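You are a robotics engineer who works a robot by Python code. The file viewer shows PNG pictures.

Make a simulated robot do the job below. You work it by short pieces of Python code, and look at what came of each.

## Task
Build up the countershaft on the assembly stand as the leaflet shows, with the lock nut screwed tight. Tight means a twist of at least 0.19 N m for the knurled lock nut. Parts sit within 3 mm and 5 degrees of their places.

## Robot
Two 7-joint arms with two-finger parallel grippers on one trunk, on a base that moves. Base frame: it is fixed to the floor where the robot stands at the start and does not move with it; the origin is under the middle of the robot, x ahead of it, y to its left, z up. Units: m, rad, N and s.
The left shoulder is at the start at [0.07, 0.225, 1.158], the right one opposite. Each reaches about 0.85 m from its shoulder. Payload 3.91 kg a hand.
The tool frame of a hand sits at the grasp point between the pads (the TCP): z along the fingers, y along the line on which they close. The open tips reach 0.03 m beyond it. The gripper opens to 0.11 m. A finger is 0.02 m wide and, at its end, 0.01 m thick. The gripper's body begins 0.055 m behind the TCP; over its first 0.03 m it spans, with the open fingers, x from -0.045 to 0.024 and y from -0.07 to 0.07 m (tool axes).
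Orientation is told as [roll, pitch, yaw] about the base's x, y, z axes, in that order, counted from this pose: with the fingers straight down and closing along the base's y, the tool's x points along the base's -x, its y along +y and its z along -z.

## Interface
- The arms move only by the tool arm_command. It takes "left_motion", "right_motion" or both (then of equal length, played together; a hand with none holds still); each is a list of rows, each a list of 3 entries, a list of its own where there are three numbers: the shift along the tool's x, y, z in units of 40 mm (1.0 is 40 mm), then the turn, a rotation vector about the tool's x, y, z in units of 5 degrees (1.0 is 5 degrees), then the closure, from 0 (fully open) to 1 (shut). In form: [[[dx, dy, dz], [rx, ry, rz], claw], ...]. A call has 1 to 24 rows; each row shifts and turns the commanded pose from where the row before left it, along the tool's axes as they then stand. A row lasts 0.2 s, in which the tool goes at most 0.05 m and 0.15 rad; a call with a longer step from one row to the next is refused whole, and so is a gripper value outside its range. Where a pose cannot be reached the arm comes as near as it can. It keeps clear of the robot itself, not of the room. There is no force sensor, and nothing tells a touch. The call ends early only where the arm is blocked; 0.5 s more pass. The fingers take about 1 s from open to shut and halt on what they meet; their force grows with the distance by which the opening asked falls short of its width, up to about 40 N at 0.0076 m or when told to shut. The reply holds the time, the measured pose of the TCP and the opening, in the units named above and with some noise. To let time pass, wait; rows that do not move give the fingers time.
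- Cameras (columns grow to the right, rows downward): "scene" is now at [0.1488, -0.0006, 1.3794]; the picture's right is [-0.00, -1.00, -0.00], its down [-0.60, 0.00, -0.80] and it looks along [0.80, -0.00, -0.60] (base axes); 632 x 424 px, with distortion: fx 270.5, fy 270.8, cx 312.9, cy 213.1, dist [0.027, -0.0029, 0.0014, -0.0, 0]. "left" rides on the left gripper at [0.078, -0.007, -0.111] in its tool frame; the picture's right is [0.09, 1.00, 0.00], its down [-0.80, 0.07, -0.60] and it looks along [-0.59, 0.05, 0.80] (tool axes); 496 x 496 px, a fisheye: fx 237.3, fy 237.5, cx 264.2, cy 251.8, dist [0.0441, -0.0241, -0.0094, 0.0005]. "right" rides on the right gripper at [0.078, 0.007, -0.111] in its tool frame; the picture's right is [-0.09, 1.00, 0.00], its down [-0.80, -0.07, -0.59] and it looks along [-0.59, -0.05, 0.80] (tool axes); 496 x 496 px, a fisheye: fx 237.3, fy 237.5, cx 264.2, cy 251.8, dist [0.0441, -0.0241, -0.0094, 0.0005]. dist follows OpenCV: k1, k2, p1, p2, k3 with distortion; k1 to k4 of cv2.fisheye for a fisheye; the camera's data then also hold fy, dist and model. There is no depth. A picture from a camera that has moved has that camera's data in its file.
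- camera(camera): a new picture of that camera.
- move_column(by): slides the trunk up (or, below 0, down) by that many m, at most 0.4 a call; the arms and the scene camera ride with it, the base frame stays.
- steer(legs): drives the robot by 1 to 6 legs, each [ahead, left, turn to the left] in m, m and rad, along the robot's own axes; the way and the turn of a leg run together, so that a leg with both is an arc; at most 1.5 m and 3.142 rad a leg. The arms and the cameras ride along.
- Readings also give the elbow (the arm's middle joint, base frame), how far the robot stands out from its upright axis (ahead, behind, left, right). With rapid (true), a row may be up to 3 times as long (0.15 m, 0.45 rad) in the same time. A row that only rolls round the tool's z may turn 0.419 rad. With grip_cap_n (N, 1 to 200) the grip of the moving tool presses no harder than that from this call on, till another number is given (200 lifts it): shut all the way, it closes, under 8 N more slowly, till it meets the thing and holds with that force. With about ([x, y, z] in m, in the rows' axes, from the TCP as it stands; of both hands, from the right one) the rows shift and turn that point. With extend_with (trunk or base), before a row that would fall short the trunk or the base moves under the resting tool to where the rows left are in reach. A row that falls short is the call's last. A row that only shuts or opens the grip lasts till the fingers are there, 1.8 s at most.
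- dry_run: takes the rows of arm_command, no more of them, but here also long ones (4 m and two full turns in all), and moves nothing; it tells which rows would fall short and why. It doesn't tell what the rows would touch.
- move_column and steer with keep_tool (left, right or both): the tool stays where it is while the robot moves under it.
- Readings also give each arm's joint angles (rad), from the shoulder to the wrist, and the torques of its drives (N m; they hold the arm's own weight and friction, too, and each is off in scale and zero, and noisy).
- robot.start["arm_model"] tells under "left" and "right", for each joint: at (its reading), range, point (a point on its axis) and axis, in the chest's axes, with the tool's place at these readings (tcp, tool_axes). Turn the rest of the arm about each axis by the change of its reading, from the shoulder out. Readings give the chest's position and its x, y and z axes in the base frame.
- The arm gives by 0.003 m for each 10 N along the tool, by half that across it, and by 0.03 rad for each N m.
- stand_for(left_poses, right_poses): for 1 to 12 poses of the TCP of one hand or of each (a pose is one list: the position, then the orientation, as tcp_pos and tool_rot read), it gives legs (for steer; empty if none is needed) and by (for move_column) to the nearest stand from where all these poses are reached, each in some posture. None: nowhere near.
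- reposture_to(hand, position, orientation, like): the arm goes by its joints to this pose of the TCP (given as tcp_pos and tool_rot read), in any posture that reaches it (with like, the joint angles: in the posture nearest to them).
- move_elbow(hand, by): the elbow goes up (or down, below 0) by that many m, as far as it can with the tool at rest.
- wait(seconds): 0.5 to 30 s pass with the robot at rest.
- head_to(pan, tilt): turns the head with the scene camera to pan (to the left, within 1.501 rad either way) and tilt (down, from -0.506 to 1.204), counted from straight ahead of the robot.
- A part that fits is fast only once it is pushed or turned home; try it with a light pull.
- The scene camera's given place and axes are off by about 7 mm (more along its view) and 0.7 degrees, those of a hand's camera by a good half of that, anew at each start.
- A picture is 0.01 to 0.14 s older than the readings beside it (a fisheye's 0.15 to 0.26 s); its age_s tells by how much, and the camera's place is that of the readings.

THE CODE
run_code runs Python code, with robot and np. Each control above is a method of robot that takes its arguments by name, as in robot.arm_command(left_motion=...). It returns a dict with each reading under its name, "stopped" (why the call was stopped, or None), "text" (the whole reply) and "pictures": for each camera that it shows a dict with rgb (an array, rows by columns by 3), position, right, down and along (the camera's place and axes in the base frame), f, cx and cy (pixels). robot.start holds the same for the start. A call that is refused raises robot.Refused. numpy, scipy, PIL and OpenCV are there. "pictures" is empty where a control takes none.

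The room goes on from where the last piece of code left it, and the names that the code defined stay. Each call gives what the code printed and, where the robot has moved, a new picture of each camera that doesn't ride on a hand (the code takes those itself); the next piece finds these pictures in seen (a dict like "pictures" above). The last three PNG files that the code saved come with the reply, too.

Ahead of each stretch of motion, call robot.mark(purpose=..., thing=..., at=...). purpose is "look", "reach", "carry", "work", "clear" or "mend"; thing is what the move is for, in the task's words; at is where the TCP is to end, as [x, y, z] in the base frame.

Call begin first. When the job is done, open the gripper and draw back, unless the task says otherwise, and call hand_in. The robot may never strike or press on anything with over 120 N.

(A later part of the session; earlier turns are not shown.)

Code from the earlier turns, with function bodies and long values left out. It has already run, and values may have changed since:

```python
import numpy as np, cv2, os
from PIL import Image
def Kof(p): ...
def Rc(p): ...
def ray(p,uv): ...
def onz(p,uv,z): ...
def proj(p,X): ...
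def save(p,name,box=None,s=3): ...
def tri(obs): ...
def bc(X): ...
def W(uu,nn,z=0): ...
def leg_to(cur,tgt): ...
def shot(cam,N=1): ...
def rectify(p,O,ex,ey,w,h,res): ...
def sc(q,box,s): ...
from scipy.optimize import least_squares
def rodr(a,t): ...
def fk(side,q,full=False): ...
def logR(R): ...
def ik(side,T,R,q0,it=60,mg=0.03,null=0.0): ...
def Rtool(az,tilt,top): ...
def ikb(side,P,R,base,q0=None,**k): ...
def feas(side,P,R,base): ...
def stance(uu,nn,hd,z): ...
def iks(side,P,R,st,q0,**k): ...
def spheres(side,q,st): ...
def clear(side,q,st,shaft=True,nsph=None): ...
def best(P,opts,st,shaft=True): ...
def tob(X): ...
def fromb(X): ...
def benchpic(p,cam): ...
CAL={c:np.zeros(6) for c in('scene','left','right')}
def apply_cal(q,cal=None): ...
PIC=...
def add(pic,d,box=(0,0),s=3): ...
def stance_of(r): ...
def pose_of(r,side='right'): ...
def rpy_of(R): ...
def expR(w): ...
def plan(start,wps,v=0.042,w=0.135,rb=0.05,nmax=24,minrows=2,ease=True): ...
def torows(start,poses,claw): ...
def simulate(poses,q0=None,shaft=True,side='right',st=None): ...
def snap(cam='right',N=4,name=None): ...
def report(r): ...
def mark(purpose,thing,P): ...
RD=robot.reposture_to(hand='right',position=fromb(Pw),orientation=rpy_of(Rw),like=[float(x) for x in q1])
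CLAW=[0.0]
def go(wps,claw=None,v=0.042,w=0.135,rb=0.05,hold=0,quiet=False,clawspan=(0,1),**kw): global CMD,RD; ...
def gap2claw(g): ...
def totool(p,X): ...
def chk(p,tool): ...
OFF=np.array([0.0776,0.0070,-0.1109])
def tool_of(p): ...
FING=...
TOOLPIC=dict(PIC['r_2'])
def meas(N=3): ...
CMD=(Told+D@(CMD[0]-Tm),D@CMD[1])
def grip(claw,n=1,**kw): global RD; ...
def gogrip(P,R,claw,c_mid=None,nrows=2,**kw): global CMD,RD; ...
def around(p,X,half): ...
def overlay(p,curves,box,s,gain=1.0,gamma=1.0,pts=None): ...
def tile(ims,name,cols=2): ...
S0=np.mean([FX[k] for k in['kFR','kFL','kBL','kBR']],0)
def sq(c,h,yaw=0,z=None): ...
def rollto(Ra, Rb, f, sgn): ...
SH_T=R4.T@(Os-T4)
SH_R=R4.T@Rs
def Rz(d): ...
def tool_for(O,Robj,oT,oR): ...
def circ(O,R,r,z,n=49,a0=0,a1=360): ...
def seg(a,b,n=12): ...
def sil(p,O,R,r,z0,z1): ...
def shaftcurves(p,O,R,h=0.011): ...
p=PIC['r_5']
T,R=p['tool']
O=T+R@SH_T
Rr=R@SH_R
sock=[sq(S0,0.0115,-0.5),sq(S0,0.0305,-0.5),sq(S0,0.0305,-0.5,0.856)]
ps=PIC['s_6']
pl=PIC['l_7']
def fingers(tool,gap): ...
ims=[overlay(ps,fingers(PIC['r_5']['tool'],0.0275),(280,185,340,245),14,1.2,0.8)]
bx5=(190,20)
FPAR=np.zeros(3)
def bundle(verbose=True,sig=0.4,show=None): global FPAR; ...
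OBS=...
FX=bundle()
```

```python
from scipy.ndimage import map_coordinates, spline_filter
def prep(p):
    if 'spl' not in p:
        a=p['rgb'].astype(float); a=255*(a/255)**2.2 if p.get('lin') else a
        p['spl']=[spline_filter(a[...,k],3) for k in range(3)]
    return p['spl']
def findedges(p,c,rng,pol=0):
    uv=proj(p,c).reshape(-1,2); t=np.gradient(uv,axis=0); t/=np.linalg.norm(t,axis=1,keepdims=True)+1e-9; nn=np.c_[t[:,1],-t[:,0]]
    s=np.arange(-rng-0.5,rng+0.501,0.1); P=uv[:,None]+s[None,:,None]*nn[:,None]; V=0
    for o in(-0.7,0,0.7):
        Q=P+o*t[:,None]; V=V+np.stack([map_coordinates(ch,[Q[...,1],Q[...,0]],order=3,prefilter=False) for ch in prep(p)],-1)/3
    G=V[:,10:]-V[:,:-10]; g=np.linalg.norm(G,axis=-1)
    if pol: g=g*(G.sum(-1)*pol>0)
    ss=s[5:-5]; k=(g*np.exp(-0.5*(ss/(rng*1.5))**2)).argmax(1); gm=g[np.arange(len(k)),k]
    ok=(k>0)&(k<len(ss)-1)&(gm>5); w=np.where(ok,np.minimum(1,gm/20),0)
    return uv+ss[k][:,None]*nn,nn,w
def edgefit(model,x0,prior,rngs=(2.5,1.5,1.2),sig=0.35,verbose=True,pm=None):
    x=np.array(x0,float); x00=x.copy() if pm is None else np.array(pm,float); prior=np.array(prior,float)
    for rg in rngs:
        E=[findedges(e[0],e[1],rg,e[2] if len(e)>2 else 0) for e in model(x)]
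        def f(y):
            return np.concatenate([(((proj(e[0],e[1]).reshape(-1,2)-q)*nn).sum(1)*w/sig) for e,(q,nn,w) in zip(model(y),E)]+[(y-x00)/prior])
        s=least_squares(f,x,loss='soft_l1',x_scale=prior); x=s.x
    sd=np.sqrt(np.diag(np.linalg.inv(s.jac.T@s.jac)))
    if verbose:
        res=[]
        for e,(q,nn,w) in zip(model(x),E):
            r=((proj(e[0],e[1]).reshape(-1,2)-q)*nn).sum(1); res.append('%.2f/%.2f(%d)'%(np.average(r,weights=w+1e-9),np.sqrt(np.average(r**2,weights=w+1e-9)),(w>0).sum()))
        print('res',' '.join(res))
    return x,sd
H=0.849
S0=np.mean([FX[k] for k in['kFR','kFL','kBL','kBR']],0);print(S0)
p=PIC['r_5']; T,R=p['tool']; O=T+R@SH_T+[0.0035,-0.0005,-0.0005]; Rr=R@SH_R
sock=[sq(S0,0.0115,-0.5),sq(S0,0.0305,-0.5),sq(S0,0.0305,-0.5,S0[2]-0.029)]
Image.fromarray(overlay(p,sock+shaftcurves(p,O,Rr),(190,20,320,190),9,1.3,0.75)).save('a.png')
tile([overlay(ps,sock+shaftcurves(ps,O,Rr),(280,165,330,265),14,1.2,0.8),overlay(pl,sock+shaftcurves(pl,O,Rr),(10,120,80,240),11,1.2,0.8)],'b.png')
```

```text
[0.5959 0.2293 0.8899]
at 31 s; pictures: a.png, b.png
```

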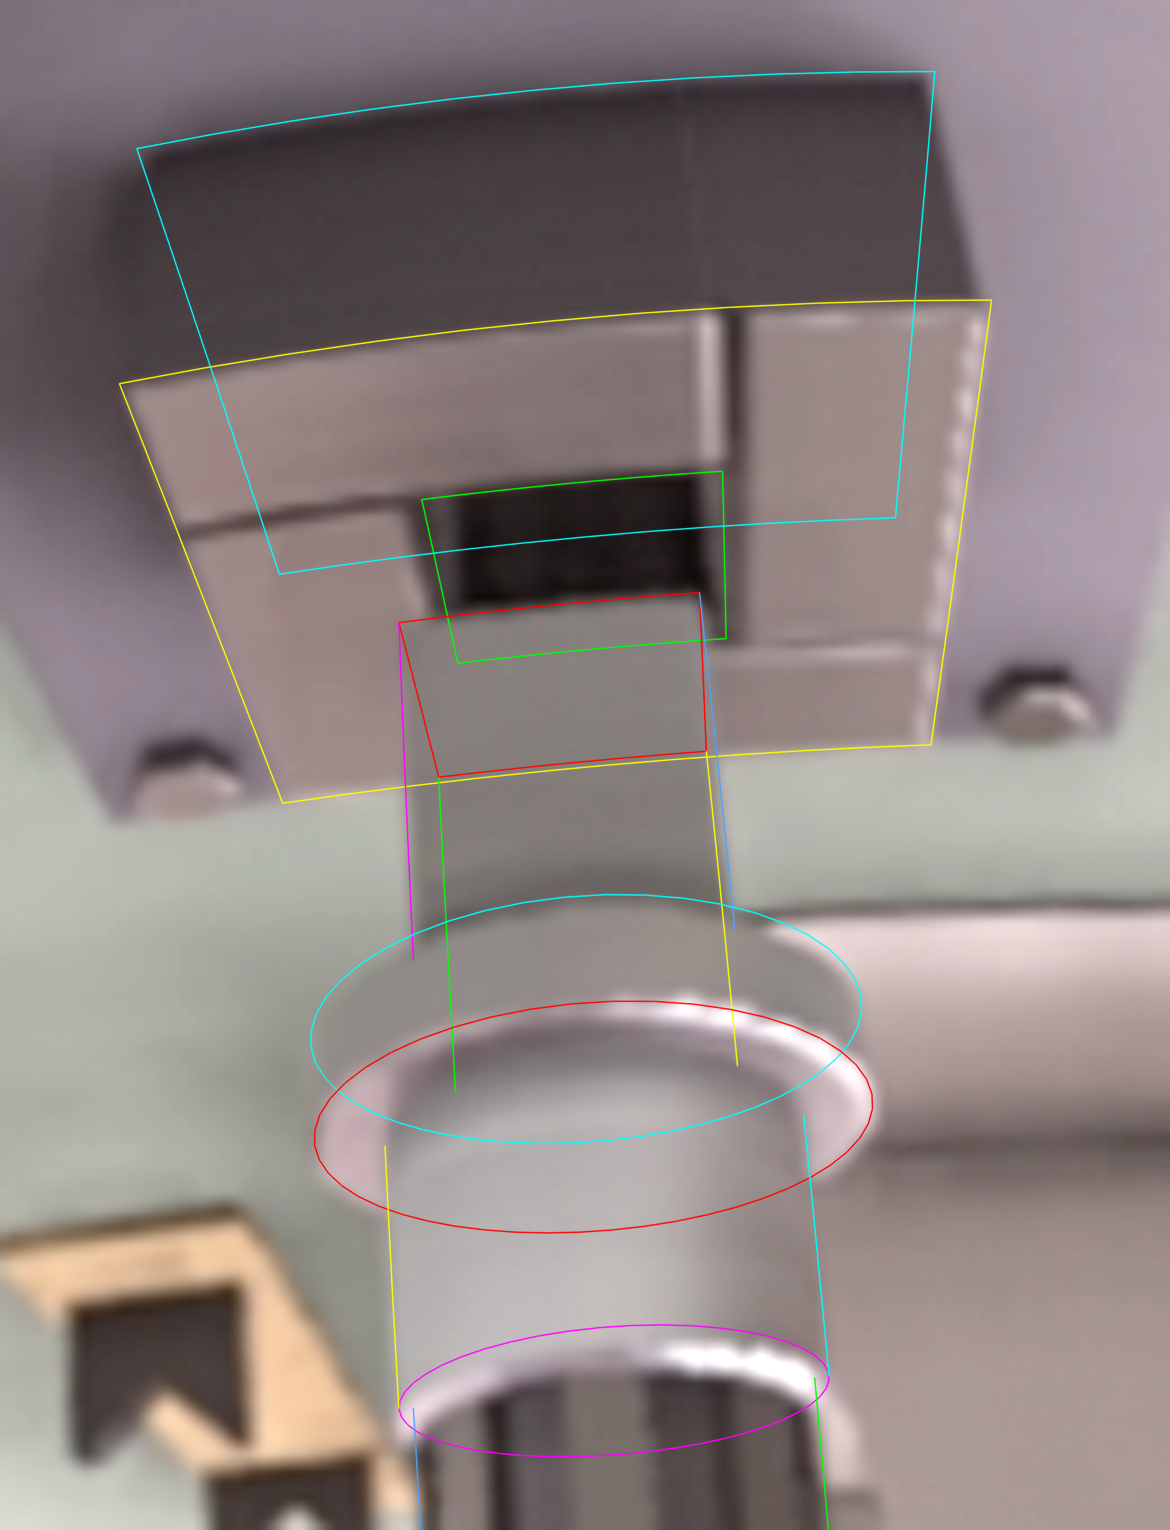

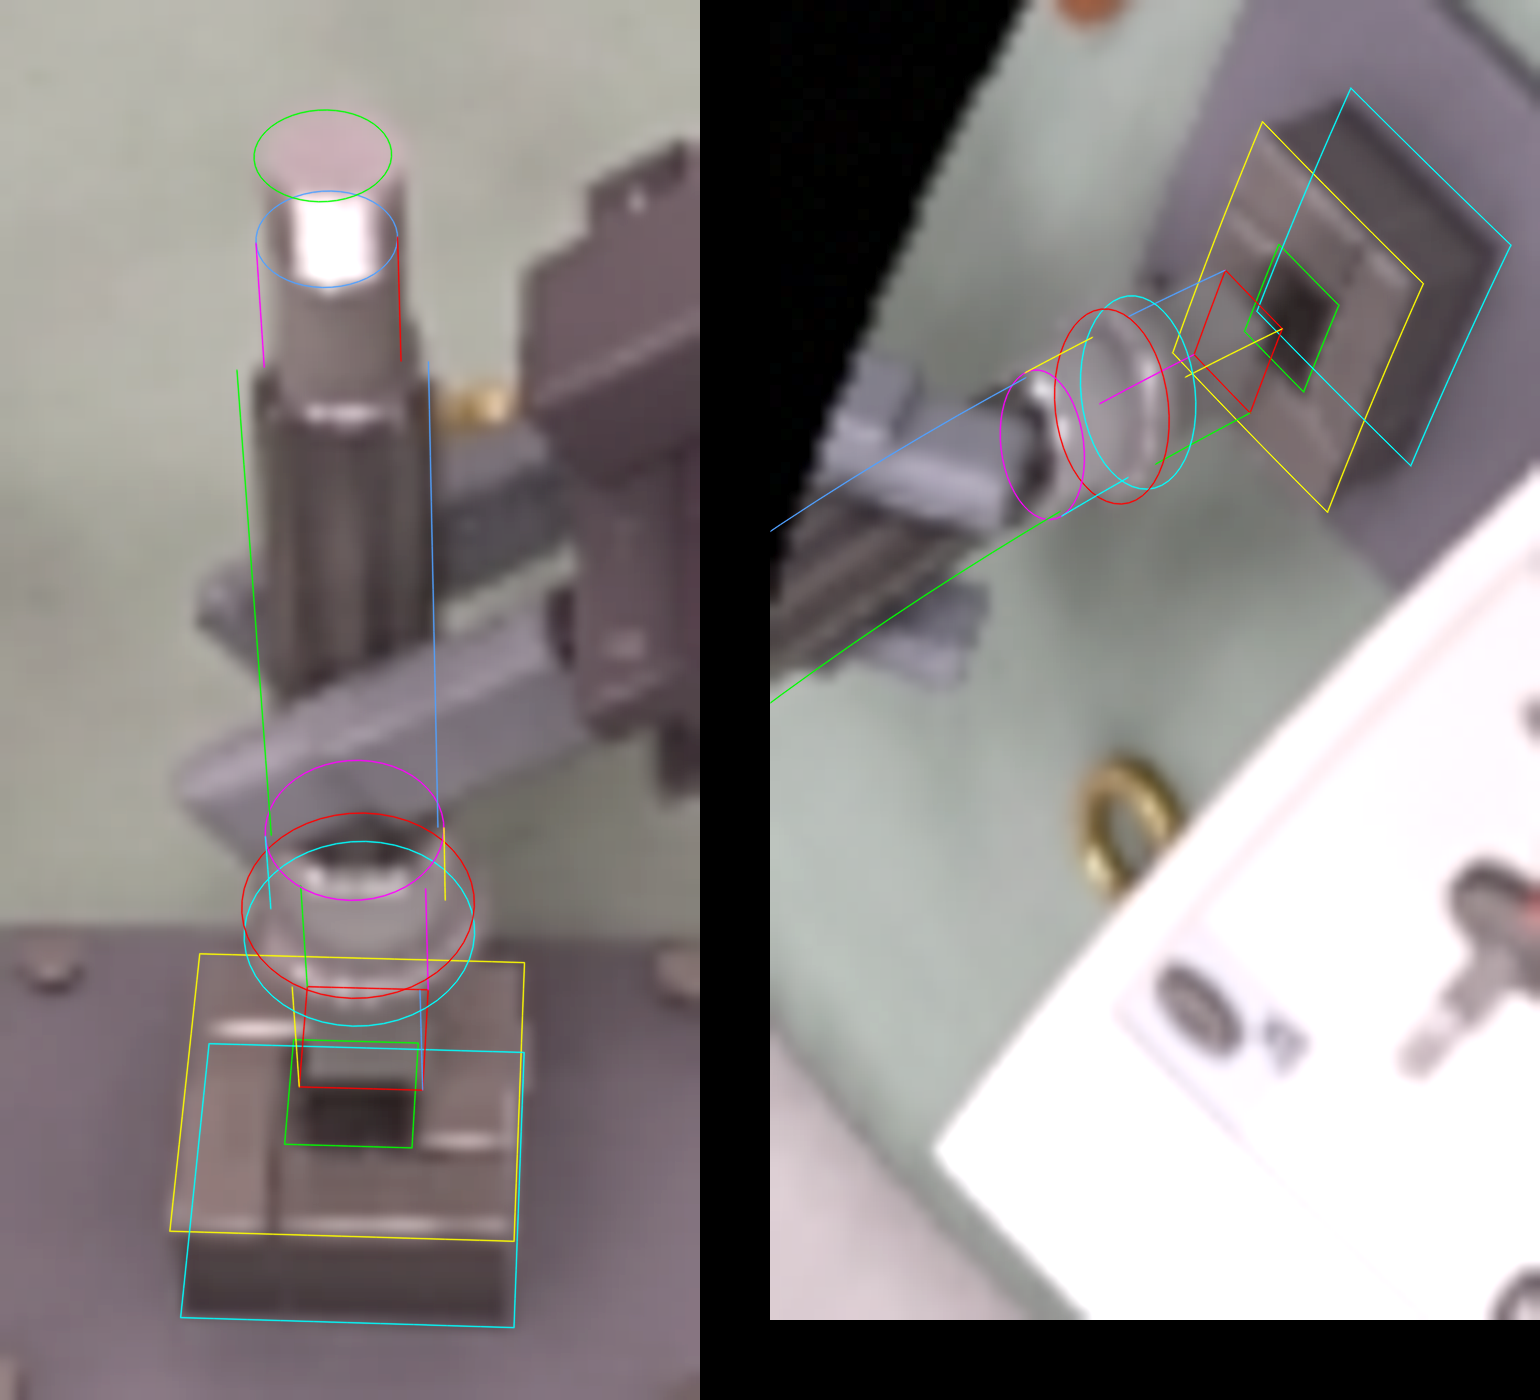

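```python
def tweak(p,w):
    q=dict(p); prep(p); q['spl']=p['spl']; R=Rc(p)@expR([w[0],w[1],0]); q['right'],q['down'],q['along']=R.T; return q
def shaftsock(pr,ps,Rr0,far=True):
  def model(x):
    S=x[0:3]; Rk=Rz(x[3]); a=x[4]; O=x[5:8]; R=expR(x[8:11])@Rr0; h,zc1,rc,rs=x[11:15]; zb=x[15]; hh=x[16]; zt=x[19]
    r=pr; s=tweak(ps,x[17:19]); E=[]
    K=lambda A,Bq,n=12: S+seg(A,Bq,n)@Rk.T
    Q=lambda A,Bq,n=12: O+seg(A,Bq,n)@R.T
    E+=[(r,K([a,-a*.9,0],[a,a*.9,0],20)),(r,K([a*.9,a,0],[-a*.3,a,0])),(r,K([a*.9,-a,0],[-a*.8,-a,0])),(r,K([-a,-a*.9,0],[-a,-a*.6,0],6)),(r,K([a,-a*.9,zb],[a,a*.7,zb])),(r,K([a,-a,zb*.9],[a,-a,zb*.1]))]
    E+=[(s,K([-a*.9,-a,0],[a*.9,-a,0])),(s,K([-a,-a*.9,0],[-a,a*.9,0])),(s,K([a,-a*.9,0],[a,a*.9,0])),(s,K([-a*.9,-a,zb],[a*.9,-a,zb])),(s,K([-a,-a,zb*.9],[-a,-a,zb*.1],5)),(s,K([a,-a,zb*.9],[a,-a,zb*.1],5))]
    E+=[(r,Q([h,-h*.7,0],[h,h*.5,0])),(r,Q([h,h,0.004],[h,h,0.026])),(r,Q([h,-h,0.004],[h,-h,0.026]))]
    E+=[(r,circ(O,R,rc,zc1,8,70,115)),(r,circ(O,R,rc,zc1,8,-115,-70))]+[(r,c) for c in sil(r,O,R,rs,0.047,0.058)]
    E+=[(s,Q([-h*.7,-h,0],[h*.5,-h,0],6)),(s,circ(O,R,rc,zc1,6,-40,10)),(s,circ(O,R,rc,zc1,6,175,215))]+[(s,c) for c in sil(s,O,R,0.01,0.178,0.202)]+[(s,c) for c in sil(s,O,R,0.0138,0.13,0.163)[:1]]+[(s,circ(O,R,0.0098,zt,10,0,180))]
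    return E
  return model
m=shaftsock(p,ps,Rr)
x0=np.r_[S0,-0.5,0.030,O+[0.001,0,0.0005],0,0,0,0.0107,0.0395,0.02,0.015,-0.028,0.0115,0,0,0.21]
pri=[.003]*3+[1,.001]+[.004]*3+[.02,.02,.004]+[.0005,.002,.0005,.0005,.002,.001,.003,.003,.002]
x,sd=edgefit(m,x0,pri,rngs=(2,1.3,1.1)); print(x,sd,sep='\n'); print('offset',(x[5:8]-x[:3])*1e3,'axis',(expR(x[8:11])@Rr)[:,2])
E=m(x)
tile([overlay(p,[e[1] for e in E if e[0]['cam']=='right'],(190,20,320,190),8,1.3,0.75),overlay(tweak(ps,x[17:19]),[e[1] for e in E if e[0]['cam']=='scene'],(280,165,330,265),14,1.2,0.8)],'a.png')
```

```text
res 0.02/0.15(20) 0.04/0.15(12) -0.12/0.63(10) -0.00/0.05(6) 0.01/0.13(12) 0.10/0.11(12) 0.07/0.13(12) 0.03/0.37(12) 0.18/0.35(12) -0.02/0.14(12) 0.14/0.15(5) -0.56/0.58(5) 0.02/0.09(12) 0.03/0.11(12) -0.03/0.36(12) -0.31/0.53(8) 0.08/0.15(8) 0.05/0.13(12) 0.09/0.16(9) -0.21/0.21(6) 0.25/0.27(6) 0.14/0.29(6) -0.10/0.13(12) 0.15/0.19(12) -0.09/0.19(11) -0.05/0.11(10)
[ 0.5948  0.2294  0.8894 -0.2517  0.0303  0.5995  0.2314  0.9048 -0.0043 -0.0032  0.0007  0.0108  0.0395  0.02    0.015  -0.0293  0.0115 -0.0007 -0.0016
  0.2075]
[0.0008 0.0001 0.0006 0.1622 0.0002 0.0009 0.0001 0.0006 0.0025 0.0025 0.0039 0.0001 0.0003 0.0001 0.0001 0.0002 0.001  0.0007 0.0012 0.0008]
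offset [ 4.643   2.0449 15.4426] axis [-0.0013  0.0053  1.    ]
at 31 s; pictures: none, as the robot has not moved
```

```python
XS=x.copy(); Ocur=x[5:8]; Rcur=expR(x[8:11])@Rr
T,R=PIC['r_5']['tool']; SH_T=R.T@(Ocur-T); SH_R=R.T@Rcur; print(SH_T)
S0=x[:3].copy()
def delta(Oc,Rc_,Od,Rd):
    D=Rd@Rc_.T; return np.array(Od)+D@(CMD[0]-Oc),D@CMD[1]
Pn,Rn=delta(Ocur,Rcur,S0+[0,0,0.0035],Rz(-0.35))
go([(Pn,Rn)],v=0.006)
p=meas(5); ps=snap('scene',6)
T,R=p['tool']; O=T+R@SH_T; Rr=R@SH_R; print('pred',(O-S0)*1e3,Rr[:,2])
m=shaftsock(p,ps,Rr); x0=XS.copy(); x0[5:8]=O; x0[8:11]=0
pri=[.002]*3+[.3,.0002]+[.002]*3+[.005,.005,.004]+[.0001,.0003,.0001,.0001,.0003,.001,.001,.001,.001]
x,sd=edgefit(m,x0,pri,rngs=(1.5,1.1)); print(x,sd,sep='\n'); print('offset',(x[5:8]-x[:3])*1e3,'axis',(expR(x[8:11])@Rr)[:,2])
E=m(x)
tile([overlay(p,[e[1] for e in E if e[0]['cam']=='right'],(190,30,320,190),8,1.3,0.75),overlay(tweak(ps,x[17:19]),[e[1] for e in E if e[0]['cam']=='scene'],(280,165,330,265),14,1.2,0.8)],'a.png')
```

```text
[0.0832 0.0005 0.0619]
t 32.2 stop None T [0.5967 0.2273 0.997 ] z [-0.8198 -0.0017 -0.5727] y [ 0.0013 -1.      0.0011] gap 0.0275 
 q [0.642, 1.796, -1.18, 2.164, -0.155, 0.284, 1.192] tau [9.21, 8.62, 10.08, 1.86, 3.33, 0.56, 0.03] elbow [1.0312 0.0975 1.3038] chest z 1.2591
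 rows 4 err mm [-2.  -0.1 -0.4] deg [-0.33  0.02  0.33]
r_8 true T [0.5969 0.2285 0.9957] vs cmd mm [-1.7  1.1 -1.6] deg [-0.37 -0.09  0.21]
pred [-0.8494 -1.6333  2.754 ] [-0.0034  0.0055  1.    ]
res -0.00/0.19(20) 0.04/0.15(11) 0.21/0.80(12) 0.04/0.05(6) -0.01/0.09(12) 0.02/0.08(12) 0.11/0.17(12) -0.02/0.27(9) 0.31/0.44(12) -0.01/0.12(12) 0.11/0.13(5) -0.48/0.50(5) 0.04/0.07(12) 0.00/0.23(11) 0.03/0.19(10) -0.22/0.38(8) 0.05/0.07(8) 0.05/0.11(12) 0.09/0.26(8) -0.39/0.40(6) 0.04/0.24(6) 0.19/0.20(6) 0.01/0.08(12) 0.04/0.09(12) -0.01/0.11(12) -0.03/0.15(10)
[ 0.5945  0.229   0.8893 -0.3497  0.0302  0.5936  0.2278  0.892   0.0031  0.008   0.0007  0.0108  0.0396  0.0199  0.0151 -0.0293  0.0115 -0.0009 -0.0021
  0.2076]
[0.0004 0.0001 0.0003 0.1443 0.0001 0.0004 0.0001 0.0003 0.0022 0.002  0.0038 0.0001 0.0002 0.0001 0.0001 0.0001 0.001  0.0004 0.0006 0.0006]
offset [-0.954  -1.1954  2.6676] axis [0.0046 0.0024 1.    ]
at 32 s; pictures: scene
```

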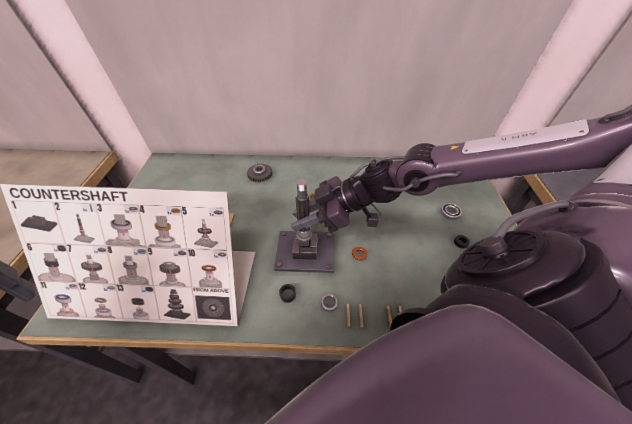

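```python
XS=x.copy(); S0=x[:3].copy(); tau0=np.array(RD['right_joint torques'])
def jac(r=None):
    r=r or RD; st=stance_of(r); t,R,P,A=fk('right',r['right_joint angles'],True); return np.vstack([st[1]@np.cross(A,t-P).T,st[1]@A.T])
def force(tau0,r=None):
    r=r or RD; J=jac(r); d=np.array(r['right_joint torques'])-tau0; w=1/np.array([.6,.6,.4,.4,.2,.2,.1])
    A=np.vstack([J.T*w[:,None],np.c_[np.zeros((3,3)),np.eye(3)/0.5]]); return -np.linalg.lstsq(A,np.r_[d*w,0,0,0],rcond=None)[0]
def shaftcheck(show=True):
    global p,ps,x
    p=meas(4); T,R=p['tool']; O=T+R@SH_T; Rr=R@SH_R; print('pred',(O-S0)*1e3,Rr[:,2],'F',force(tau0))
    if show: Image.fromarray(overlay(p,shaftcurves(p,O,Rr,0.0108)+[sq(S0,0.0302,-0.35)],(180,40,330,200),8,1.3,0.75)).save('a.png')
c=CMD[0]+[0.0008,0.0011,0]
go([(c+[0,0,-0.0005],CMD[1]),(c+[0,0,-0.009],CMD[1])],v=0.003,rb=0.001)
shaftcheck()
```

```text
t 33.6 stop None T [0.5981 0.2283 0.9878] z [-0.8197  0.0078 -0.5727] y [-0.0092 -1.     -0.0006] gap 0.0275 
 q [0.63, 1.782, -1.196, 2.15, -0.133, 0.278, 1.18] tau [9.86, 9.89, 10.27, 1.53, 3.62, 0.39, -0.05] elbow [1.0269 0.0986 1.2994] chest z 1.2591
 rows 5 err mm [-1.4 -0.2 -0.6] deg [-0.23  0.02 -0.27]
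r_10 true T [0.5998 0.23   0.9864] vs cmd mm [ 0.3  1.5 -2. ] deg [-0.35  0.05 -0.19]
pred [ 2.0651  0.3498 -6.5429] [-0.0009  0.0051  1.    ] F [-2.8587  0.3376 -2.3037 -0.2098 -0.1011  0.1689]
at 34 s; pictures: scene, a.png
```

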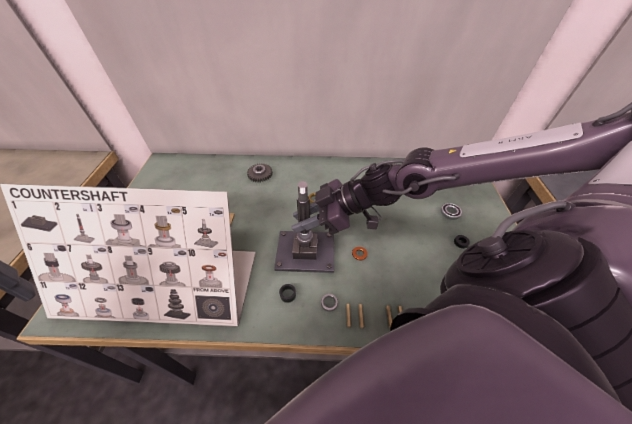

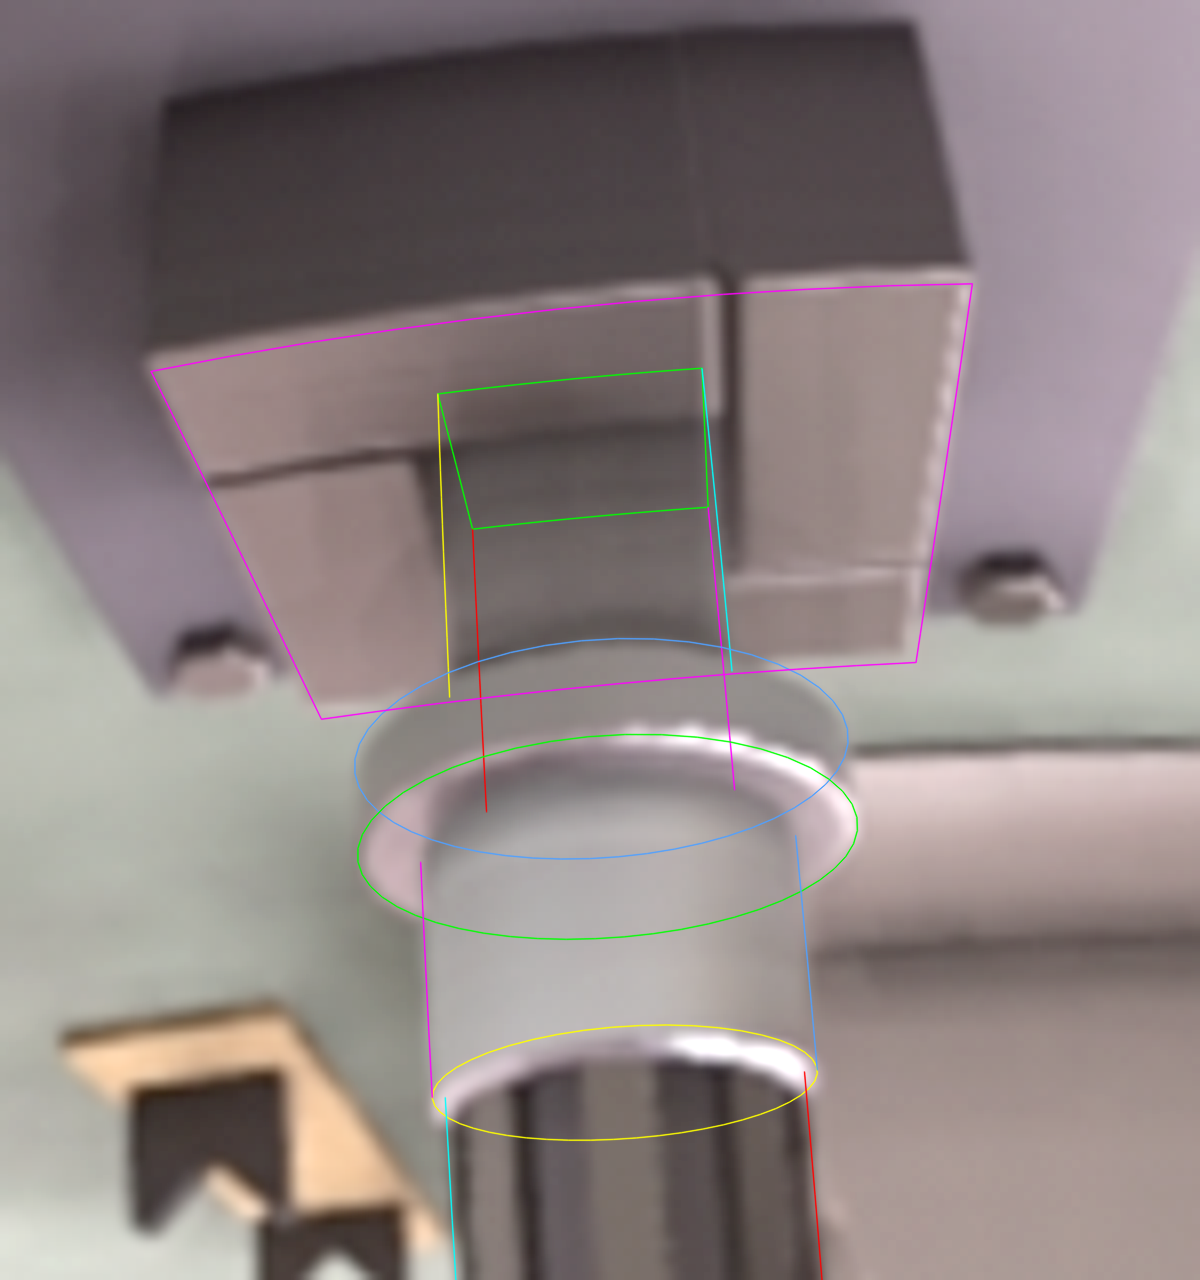

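```python
go([(CMD[0]+[0,0,-0.027],CMD[1])],v=0.007)
shaftcheck()
```

```text
t 34.8 stop None T [0.5999 0.2278 0.966 ] z [-0.822   0.0062 -0.5694] y [-0.0072 -1.     -0.0006] gap 0.0275 
 q [0.597, 1.73, -1.225, 2.105, -0.098, 0.269, 1.134] tau [6.7, 9.04, 6.64, 1.01, 1.78, -0.15, -0.1] elbow [1.0211 0.1068 1.2874] chest z 1.2593
 rows 5 err mm [ 0.5 -0.7  4.6] deg [-0.23  0.25 -0.15]
r_11 true T [0.6003 0.2296 0.9647] vs cmd mm [0.8 1.1 3.3] deg [-0.21  0.25 -0.15]
pred [  2.1924   0.1154 -28.2387] [0.0026 0.0026 1.    ] F [-2.3176  1.333   7.0253 -0.3018 -0.0411  0.2206]
at 35 s; pictures: scene, a.png
```

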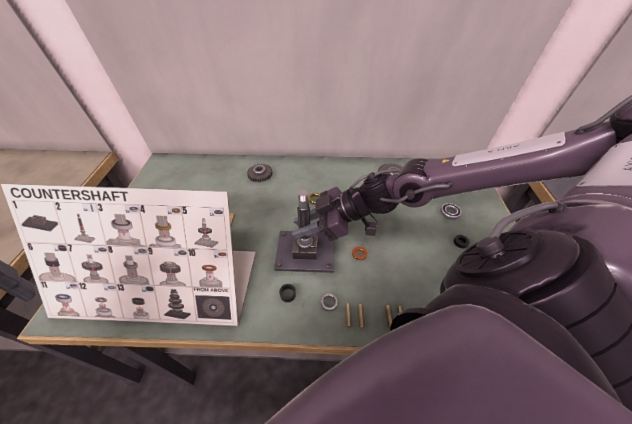

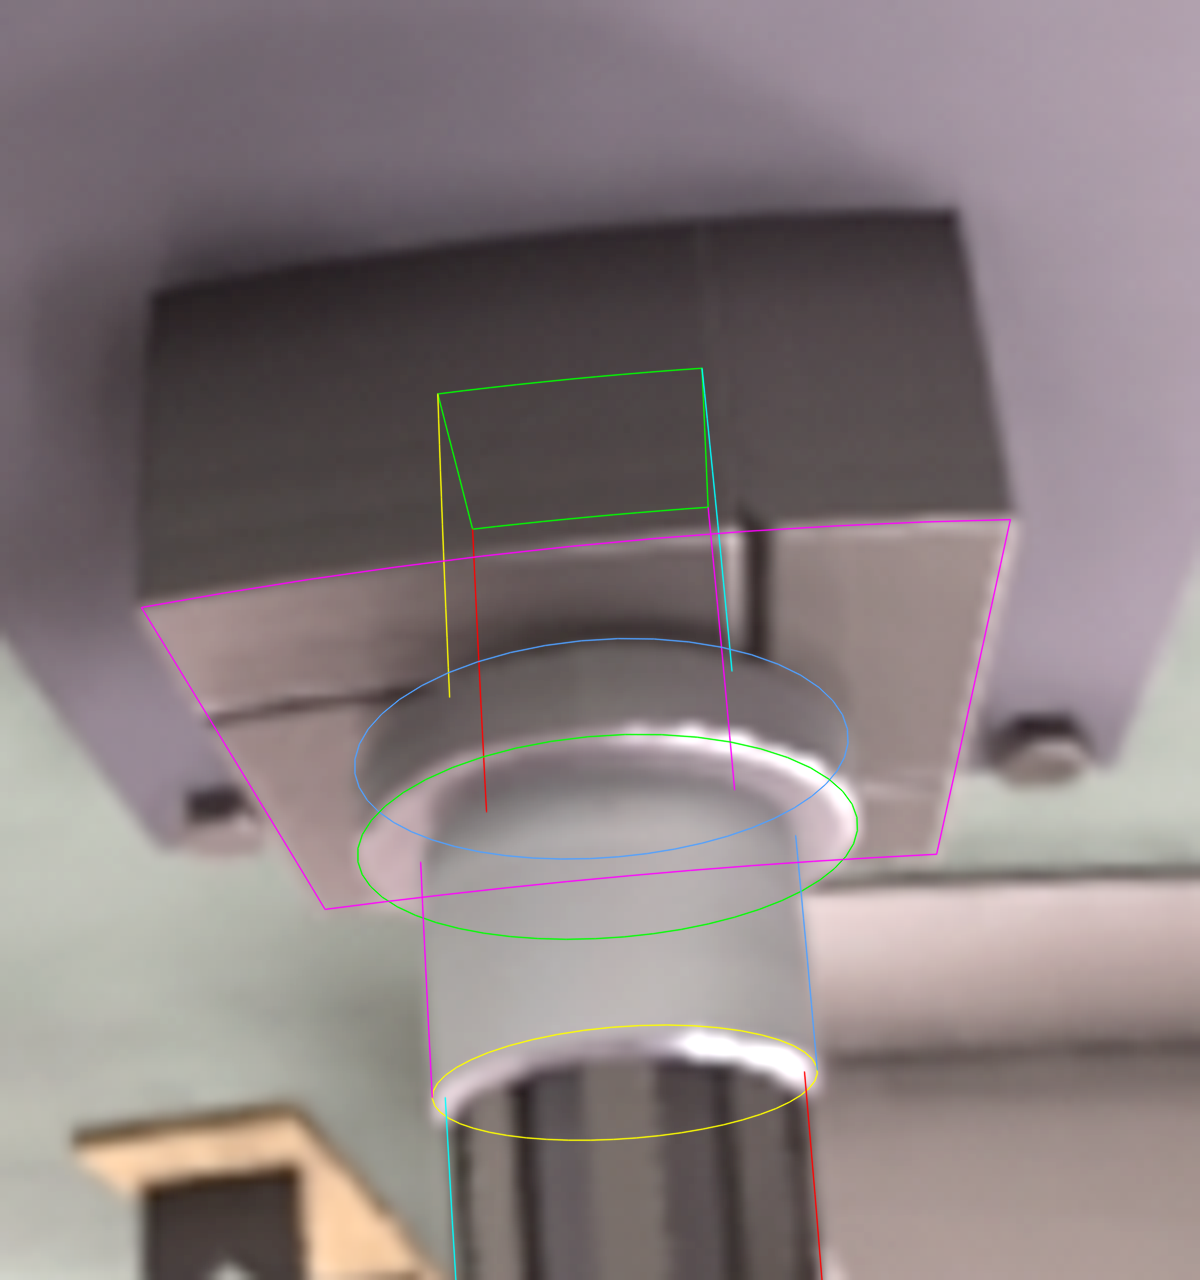

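```python
def depthfit(p):
    T,R=p['tool']; O0=T+R@SH_T; Rr=R@SH_R
    def model(x):
        S=x[:3];Rk=expR(x[3:6])@Rz(-0.35);a=0.0302;zb=-0.0293; K=lambda A,Bq,n=12: S+seg(A,Bq,n)@Rk.T
        O=O0+x[6:9]
        return [(p,K([a,-a*.9,0],[a,a*.9,0],20)),(p,K([a*.9,a,0],[-a*.3,a,0])),(p,K([a*.9,-a,0],[-a*.8,-a,0])),(p,K([a,-a*.9,zb],[a,a*.7,zb])),(p,K([a,-a,zb*.9],[a,-a,zb*.1])),(p,K([a,a,zb*.9],[a,a,zb*.1])),
          (p,circ(O,Rr,0.02,0.0396,8,70,115)),(p,circ(O,Rr,0.02,0.0396,8,-115,-70)),(p,circ(O,Rr,0.02,0.0396,14,-60,60))]+[(p,c) for c in sil(p,O,Rr,0.015,0.047,0.058)]
    x,sd=edgefit(model,np.r_[S0,0,0,0,0,0,0],[.002]*3+[.004]*3+[.001]*3,rngs=(2,1.2))
    print('square end rel. socket top',(O0+x[6:9]-x[:3])*1e3,'slip',x[6:9]*1e3)
depthfit(PIC['r_8']);depthfit(PIC['r_10']);depthfit(PIC['r_11'])
mark('work','shaft',CMD[0]-[0,0,0.002])
go([(CMD[0]+[0,0,-0.005],CMD[1])],v=0.003)
shaftcheck(); depthfit(p)
```

```text
res 0.02/0.18(20) 0.06/0.16(11) -0.06/0.60(11) 0.04/0.10(12) 0.12/0.14(12) -0.37/0.44(5) -0.30/0.43(8) -0.05/0.13(8) -0.10/0.77(14) 0.16/0.20(12) -0.01/0.34(9)
square end rel. socket top [-0.6305 -1.2436  2.7678] slip [-0.2307 -0.0356 -0.049 ]
res 0.02/0.17(20) 0.11/0.25(11) -0.27/0.35(10) 0.06/0.14(12) 0.17/0.17(12) -0.37/0.43(8) -0.48/0.52(8) -0.04/0.21(8) -0.08/0.68(14) 0.26/0.30(12) -0.10/0.30(9)
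square end rel. socket top [-0.4838  0.0644 -6.7056] slip [-0.6595 -0.0372 -0.0338]
res -0.03/0.23(20) 0.18/0.29(11) 0.24/0.52(10) 0.06/0.09(12) -0.11/0.14(12) -0.40/0.46(12) 0.13/0.41(8) 0.08/0.21(8) 0.05/0.30(14) 0.01/0.19(12) 0.00/0.33(12)
square end rel. socket top [  1.4386  -0.2259 -28.8896] slip [ 0.8678 -0.1033 -0.066 ]
t 35.6 stop None T [0.6    0.2275 0.966 ] z [-0.8214  0.0097 -0.5702] y [-0.0091 -1.     -0.004 ] gap 0.0275 
 q [0.595, 1.728, -1.225, 2.101, -0.096, 0.269, 1.133] tau [2.23, 7.7, 2.81, 0.14, -0.37, -0.91, -0.14] elbow [1.0226 0.1047 1.2866] chest z 1.2598
 rows 3 err mm [ 0.6 -1.   9.6] deg [-0.03  0.19 -0.26]
r_12 true T [0.6003 0.2294 0.9647] vs cmd mm [0.8 0.9 8.3] deg [-0.04  0.28 -0.16]
pred [  2.1732   0.2162 -28.2552] [ 0.003  -0.0003  1.    ] F [-0.2811  1.5579 19.051  -0.361   0.065   0.2379]
res -0.02/0.23(20) 0.16/0.37(11) 0.33/0.60(10) 0.06/0.09(12) -0.13/0.16(12) -0.46/0.52(12) 0.14/0.37(8) 0.09/0.20(8) 0.06/0.28(14) -0.05/0.20(12) 0.04/0.30(11)
square end rel. socket top [  1.4506  -0.2791 -28.8368] slip [ 0.8247 -0.1057 -0.1106]
at 36 s; pictures: scene, a.png
```

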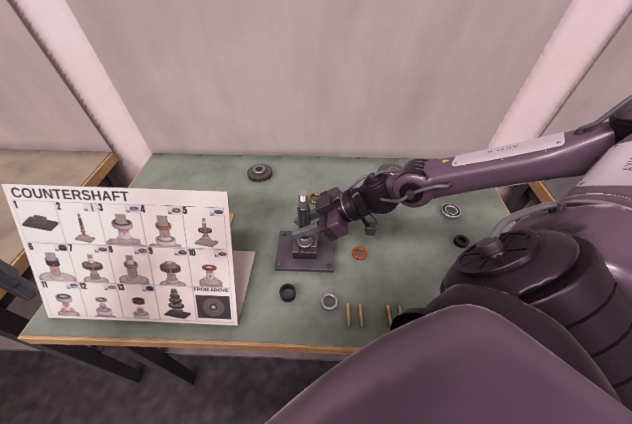

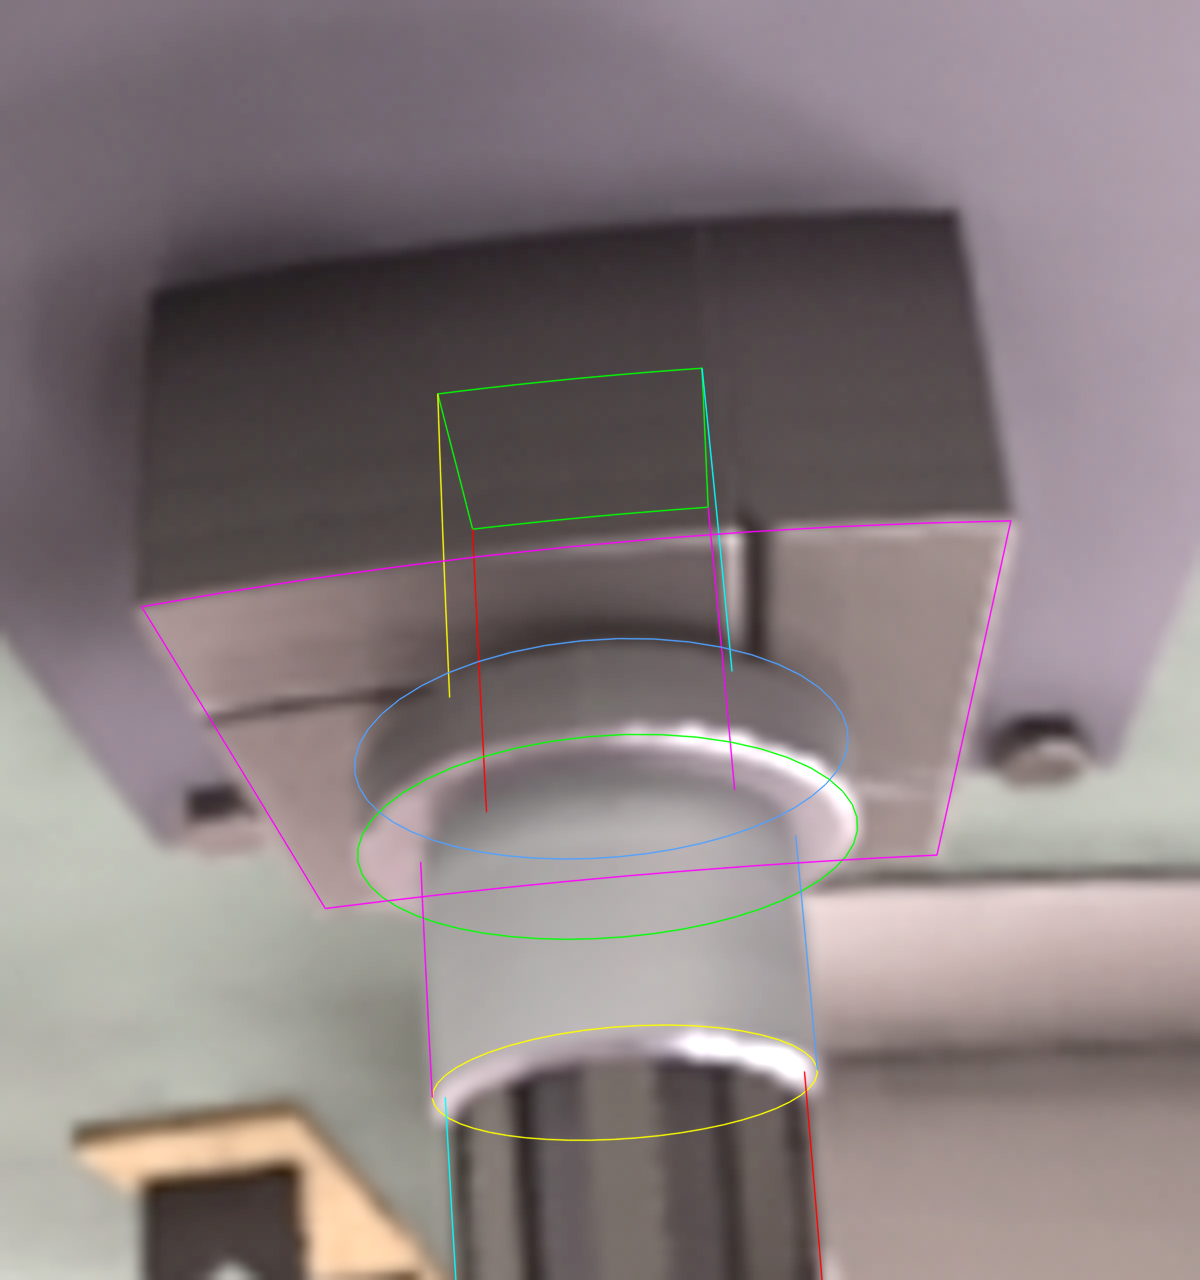

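```python
I3=np.eye(3)
def Rtip(az,tilt): 
    R=Rtool(az,tilt,1); return R, R@np.array([-0.01,0,0.03])
def grasp_pose(c,az,tilt,zlow,back=0.002):
    """TCP pose so that the finger's lowest corner is at height zlow, 'back' beyond the ring's centre"""
    R,k=Rtip(az,tilt); d=np.array([-np.sin(np.radians(az)),np.cos(np.radians(az)),0])
    return np.array([c[0],c[1],zlow])+d*back-k,R
ST=stance_of(RD); SP=np.array([[0.595,0.229,z] for z in np.linspace(0.88,1.068,15)])
for az in(-20,0,20,40):
    P,R=grasp_pose(FX['brg1'],az,55,H+0.002)
    print(az,iks('right',P,R,ST,[0.3,1.6,-1.4,1.4,0.5,0,-1.4],null=0.05))
for az in(50,60,70,80,90):
    for z in(1.08,0.90):
        P,R=grasp_pose(S0,az,55,z); print(az,z,iks('right',P,R,ST,[0.6,1.7,-1.2,2.1,0,0,-1.9],null=0.05))
ims=[]
for k,pn in(('brg1','p2'),('brg1','p1'),('brg1','r2'),('brg2','p1'),('nut','p1'),('washer','p1')):
    c=FX[k].copy(); c[2]=H
    ims.append(overlay(PIC[pn],[circ(c,I3,0.0275,0.01),circ(c,I3,0.015,0.01),circ(c,I3,0.0275,0)],around(PIC[pn],c,20),15,1.2,0.8))
tile(ims,'a.png',3)
```

```text
-20 (array([ 0.2387,  1.8401, -1.4953,  1.7941,  0.2347, -0.7767, -0.6886]), np.float64(1.598637624764765e-08))
0 (array([ 0.0815,  1.8307, -1.5808,  1.6798,  0.6796, -0.4728, -0.9724]), np.float64(4.163647413072233e-09))
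20 (array([ 0.0125,  1.7609, -1.6581,  1.4564,  0.9392, -0.1348, -1.0885]), np.float64(2.403105225539175e-08))
40 (array([-0.0153,  1.6234, -1.72  ,  1.1015,  1.1603,  0.1895, -1.0725]), np.float64(1.7351514949067678e-07))
50 1.08 (array([ 2.9371,  2.2974, -2.5356,  2.4833, -1.3708, -0.5471, -1.3979]), np.float64(0.01770969509887703))
50 0.9 (array([ 0.4213,  1.59  , -1.3625,  2.2816,  0.382 , -0.5499, -1.8817]), np.float64(4.498789266767352e-08))
60 1.08 (array([ 2.8935,  2.387 , -2.4089,  2.4833, -1.4041, -0.3713, -1.5917]), np.float64(0.00017258838426642735))
60 0.9 (array([ 0.4331,  1.6501, -1.3399,  2.2365,  0.2845, -0.3259, -1.8906]), np.float64(2.6775392458696835e-08))
70 1.08 (array([ 0.8002,  2.0777, -1.0368,  2.4517, -0.2392,  0.0427, -1.4866]), np.float64(7.564490971755357e-08))
70 0.9 (array([ 0.4489,  1.6802, -1.3109,  2.1737,  0.1919, -0.1085, -1.9269]), np.float64(1.9123679676707807e-08))
80 1.08 (array([ 0.7922,  2.0506, -1.0322,  2.3576, -0.246 ,  0.2502, -1.612 ]), np.float64(5.6996728893939716e-08))
80 0.9 (array([ 0.4687,  1.6823, -1.2739,  2.0968,  0.0891,  0.0987, -1.9869]), np.float64(1.379022024009724e-08))
90 1.08 (array([ 0.7728,  1.9955, -0.9962,  2.2541, -0.2965,  0.4417, -1.7364]), np.float64(4.290412905065736e-08))
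90 0.9 (array([ 0.4913,  1.6583, -1.2266,  2.0084, -0.0368,  0.2924, -2.0738]), np.float64(8.225765431690547e-09))
at 36 s; pictures: a.png
```

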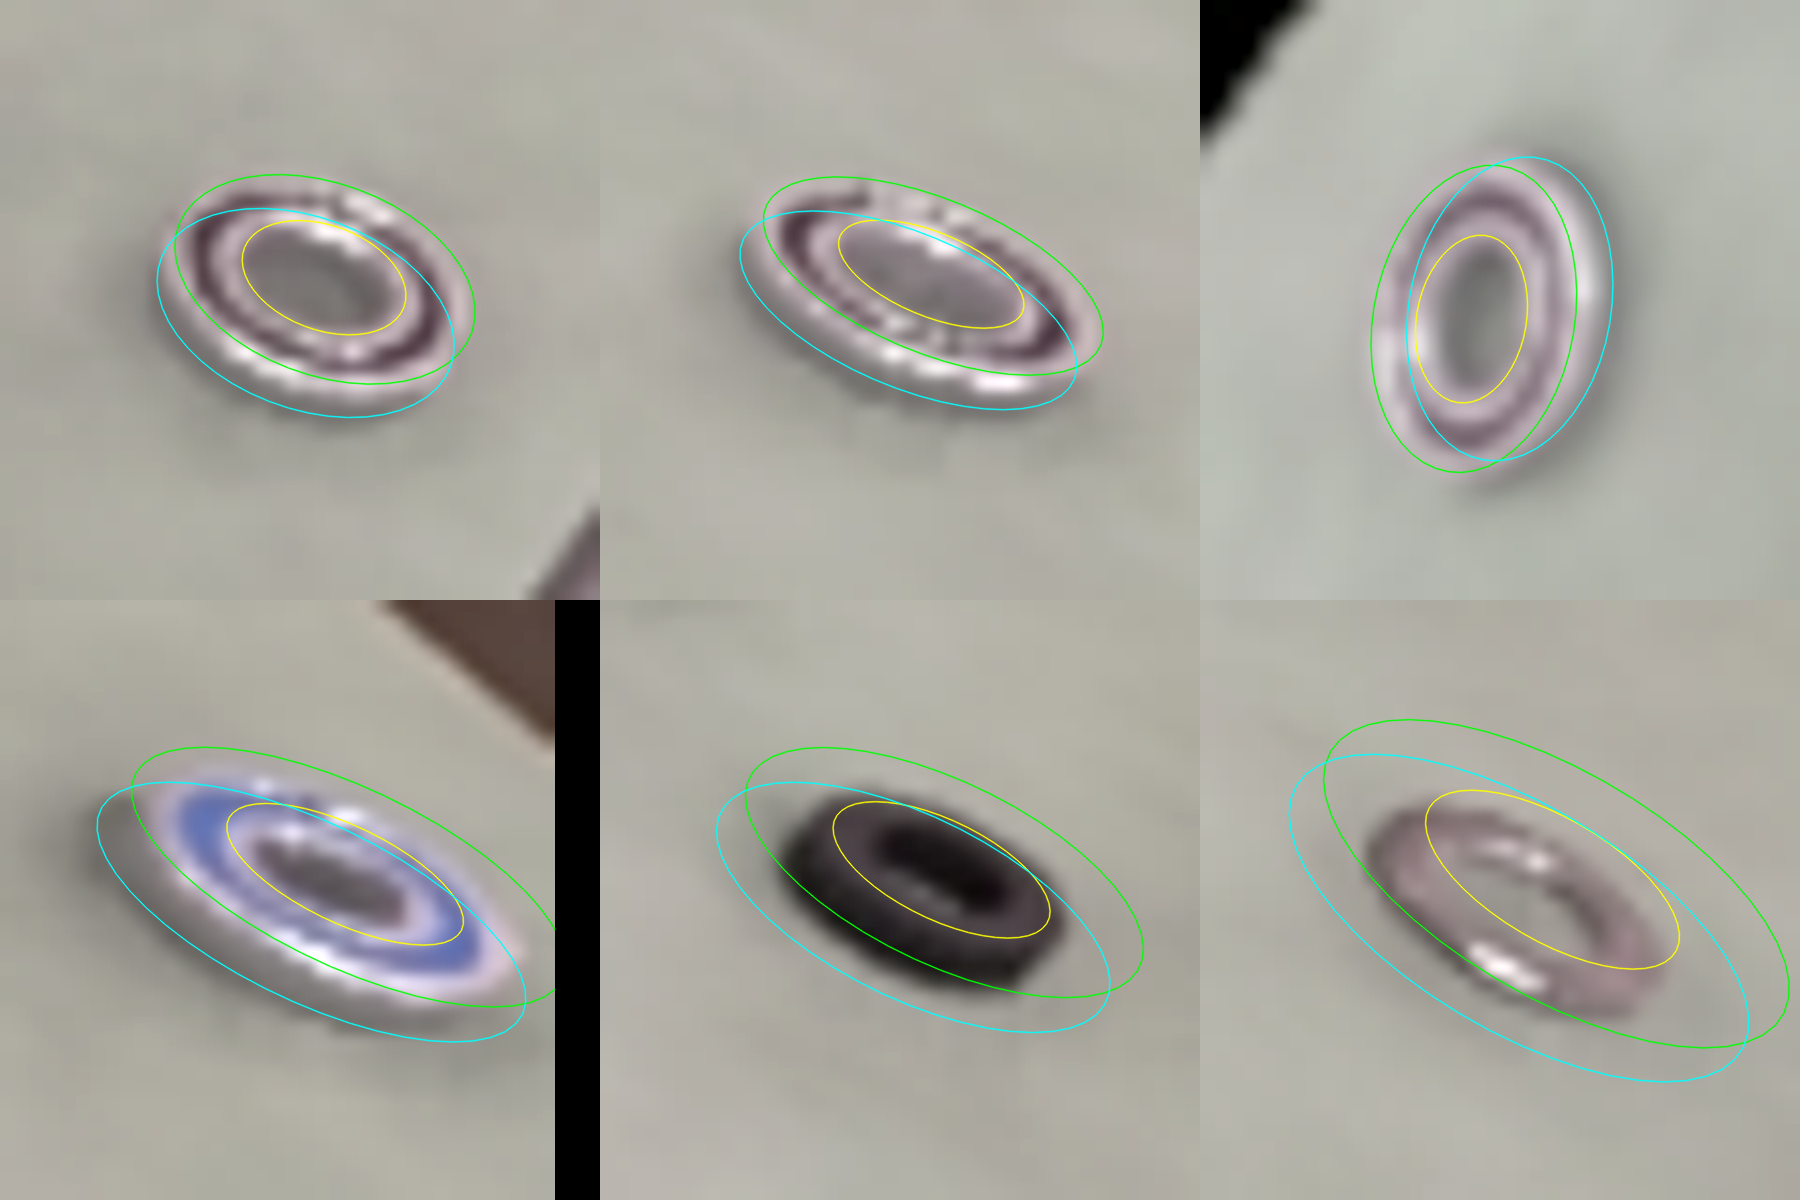

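```python
def run_rows(rows,endpose,claw,**kw):
    global RD,CMD
    for i in range(0,len(rows),24):
        RD=robot.arm_command(right_motion=rows[i:i+24],**kw)
        if RD['stopped']: print('STOPPED',RD['text']); CMD=pose_of(RD); CLAW[0]=claw; return False
    CMD=endpose; CLAW[0]=claw; report(RD); T,R=pose_of(RD)
    print(' rows',len(rows),'err mm',np.round((T-CMD[0])*1e3,1),'deg',np.round(np.degrees(logR(R@CMD[1].T)),2)); return True
def release(lift,gap):
    e=(CMD[0]+np.array(lift),CMD[1]); rows=(torows(CMD,[e],CLAW[0]) if np.linalg.norm(lift)>0 else [])+[[[0,0,0],[0,0,0],gap2claw(gap)]]
    return run_rows(rows,e,gap2claw(gap))
start=(CMD[0]+[0,0,0.008],CMD[1]); Ra=CMD[1]
Pg,Rg=grasp_pose(FX['brg1'],15,55,H+0.002)
pre=Pg+[0,0,0.04]-0.015*Rg[:,2]
wps=[(start[0]+[0.06,0.005,0.02],Ra),((0.80,0.33,1.03),rollto(Ra,Rg,0.45,-1)),((0.97,0.35,0.99),rollto(Ra,Rg,0.88,-1)),(pre,Rg)]
poses=plan(start,wps,w=0.148,v=0.045); print(len(poses)); print(simulate(poses)[::2])
print('cam z',np.round([(T+R@OFF)[2] for T,R in poses],2))
print(robot.dry_run(right_motion=torows(CMD,poses,0.3)[:24])['text'])
```

```text
20
[[ 0.      0.1818  0.038   0.1831  0.589   1.7845 -1.238   2.1013 -0.0757  0.3216  1.1334]
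 [ 0.      0.2395  0.0936  0.2097  0.5708  1.9677 -1.2619  2.1171 -0.028   0.4208  1.0137]
 [ 0.      0.2763  0.1253  0.2315  0.5452  2.0673 -1.2403  2.1166 -0.0259  0.394   0.776 ]
 [ 0.      0.3052  0.1583  0.2471  0.5232  2.1516 -1.2541  2.1062  0.0247  0.3571  0.5321]
 [ 0.      0.3302  0.187   0.2561  0.5098  2.2125 -1.3019  2.0811  0.1167  0.3182  0.2805]
 [ 0.      0.3537  0.2096  0.2565  0.4725  2.2564 -1.3574  2.0562  0.1936  0.27    0.0169]
 [ 0.      0.3778  0.2313  0.2484  0.4228  2.2804 -1.4307  2.0362  0.2738  0.1926 -0.2605]
 [ 0.      0.3894  0.2585  0.234   0.3862  2.2698 -1.5308  1.9977  0.3975  0.1053 -0.5444]
 [ 0.      0.3894  0.2935  0.2107  0.3645  2.2105 -1.6579  1.9222  0.5713  0.0214 -0.8302]
 [ 0.      0.3894  0.3381  0.1546  0.3438  2.026  -1.8101  1.7462  0.7532 -0.0959 -1.0983]]
cam z [0.97 0.98 1.   1.01 1.02 1.04 1.05 1.06 1.08 1.09 1.1  1.1  1.11 1.11 1.11 1.12 1.11 1.1  1.07 1.05]
every row is in reach
at 36 s; pictures: scene
```

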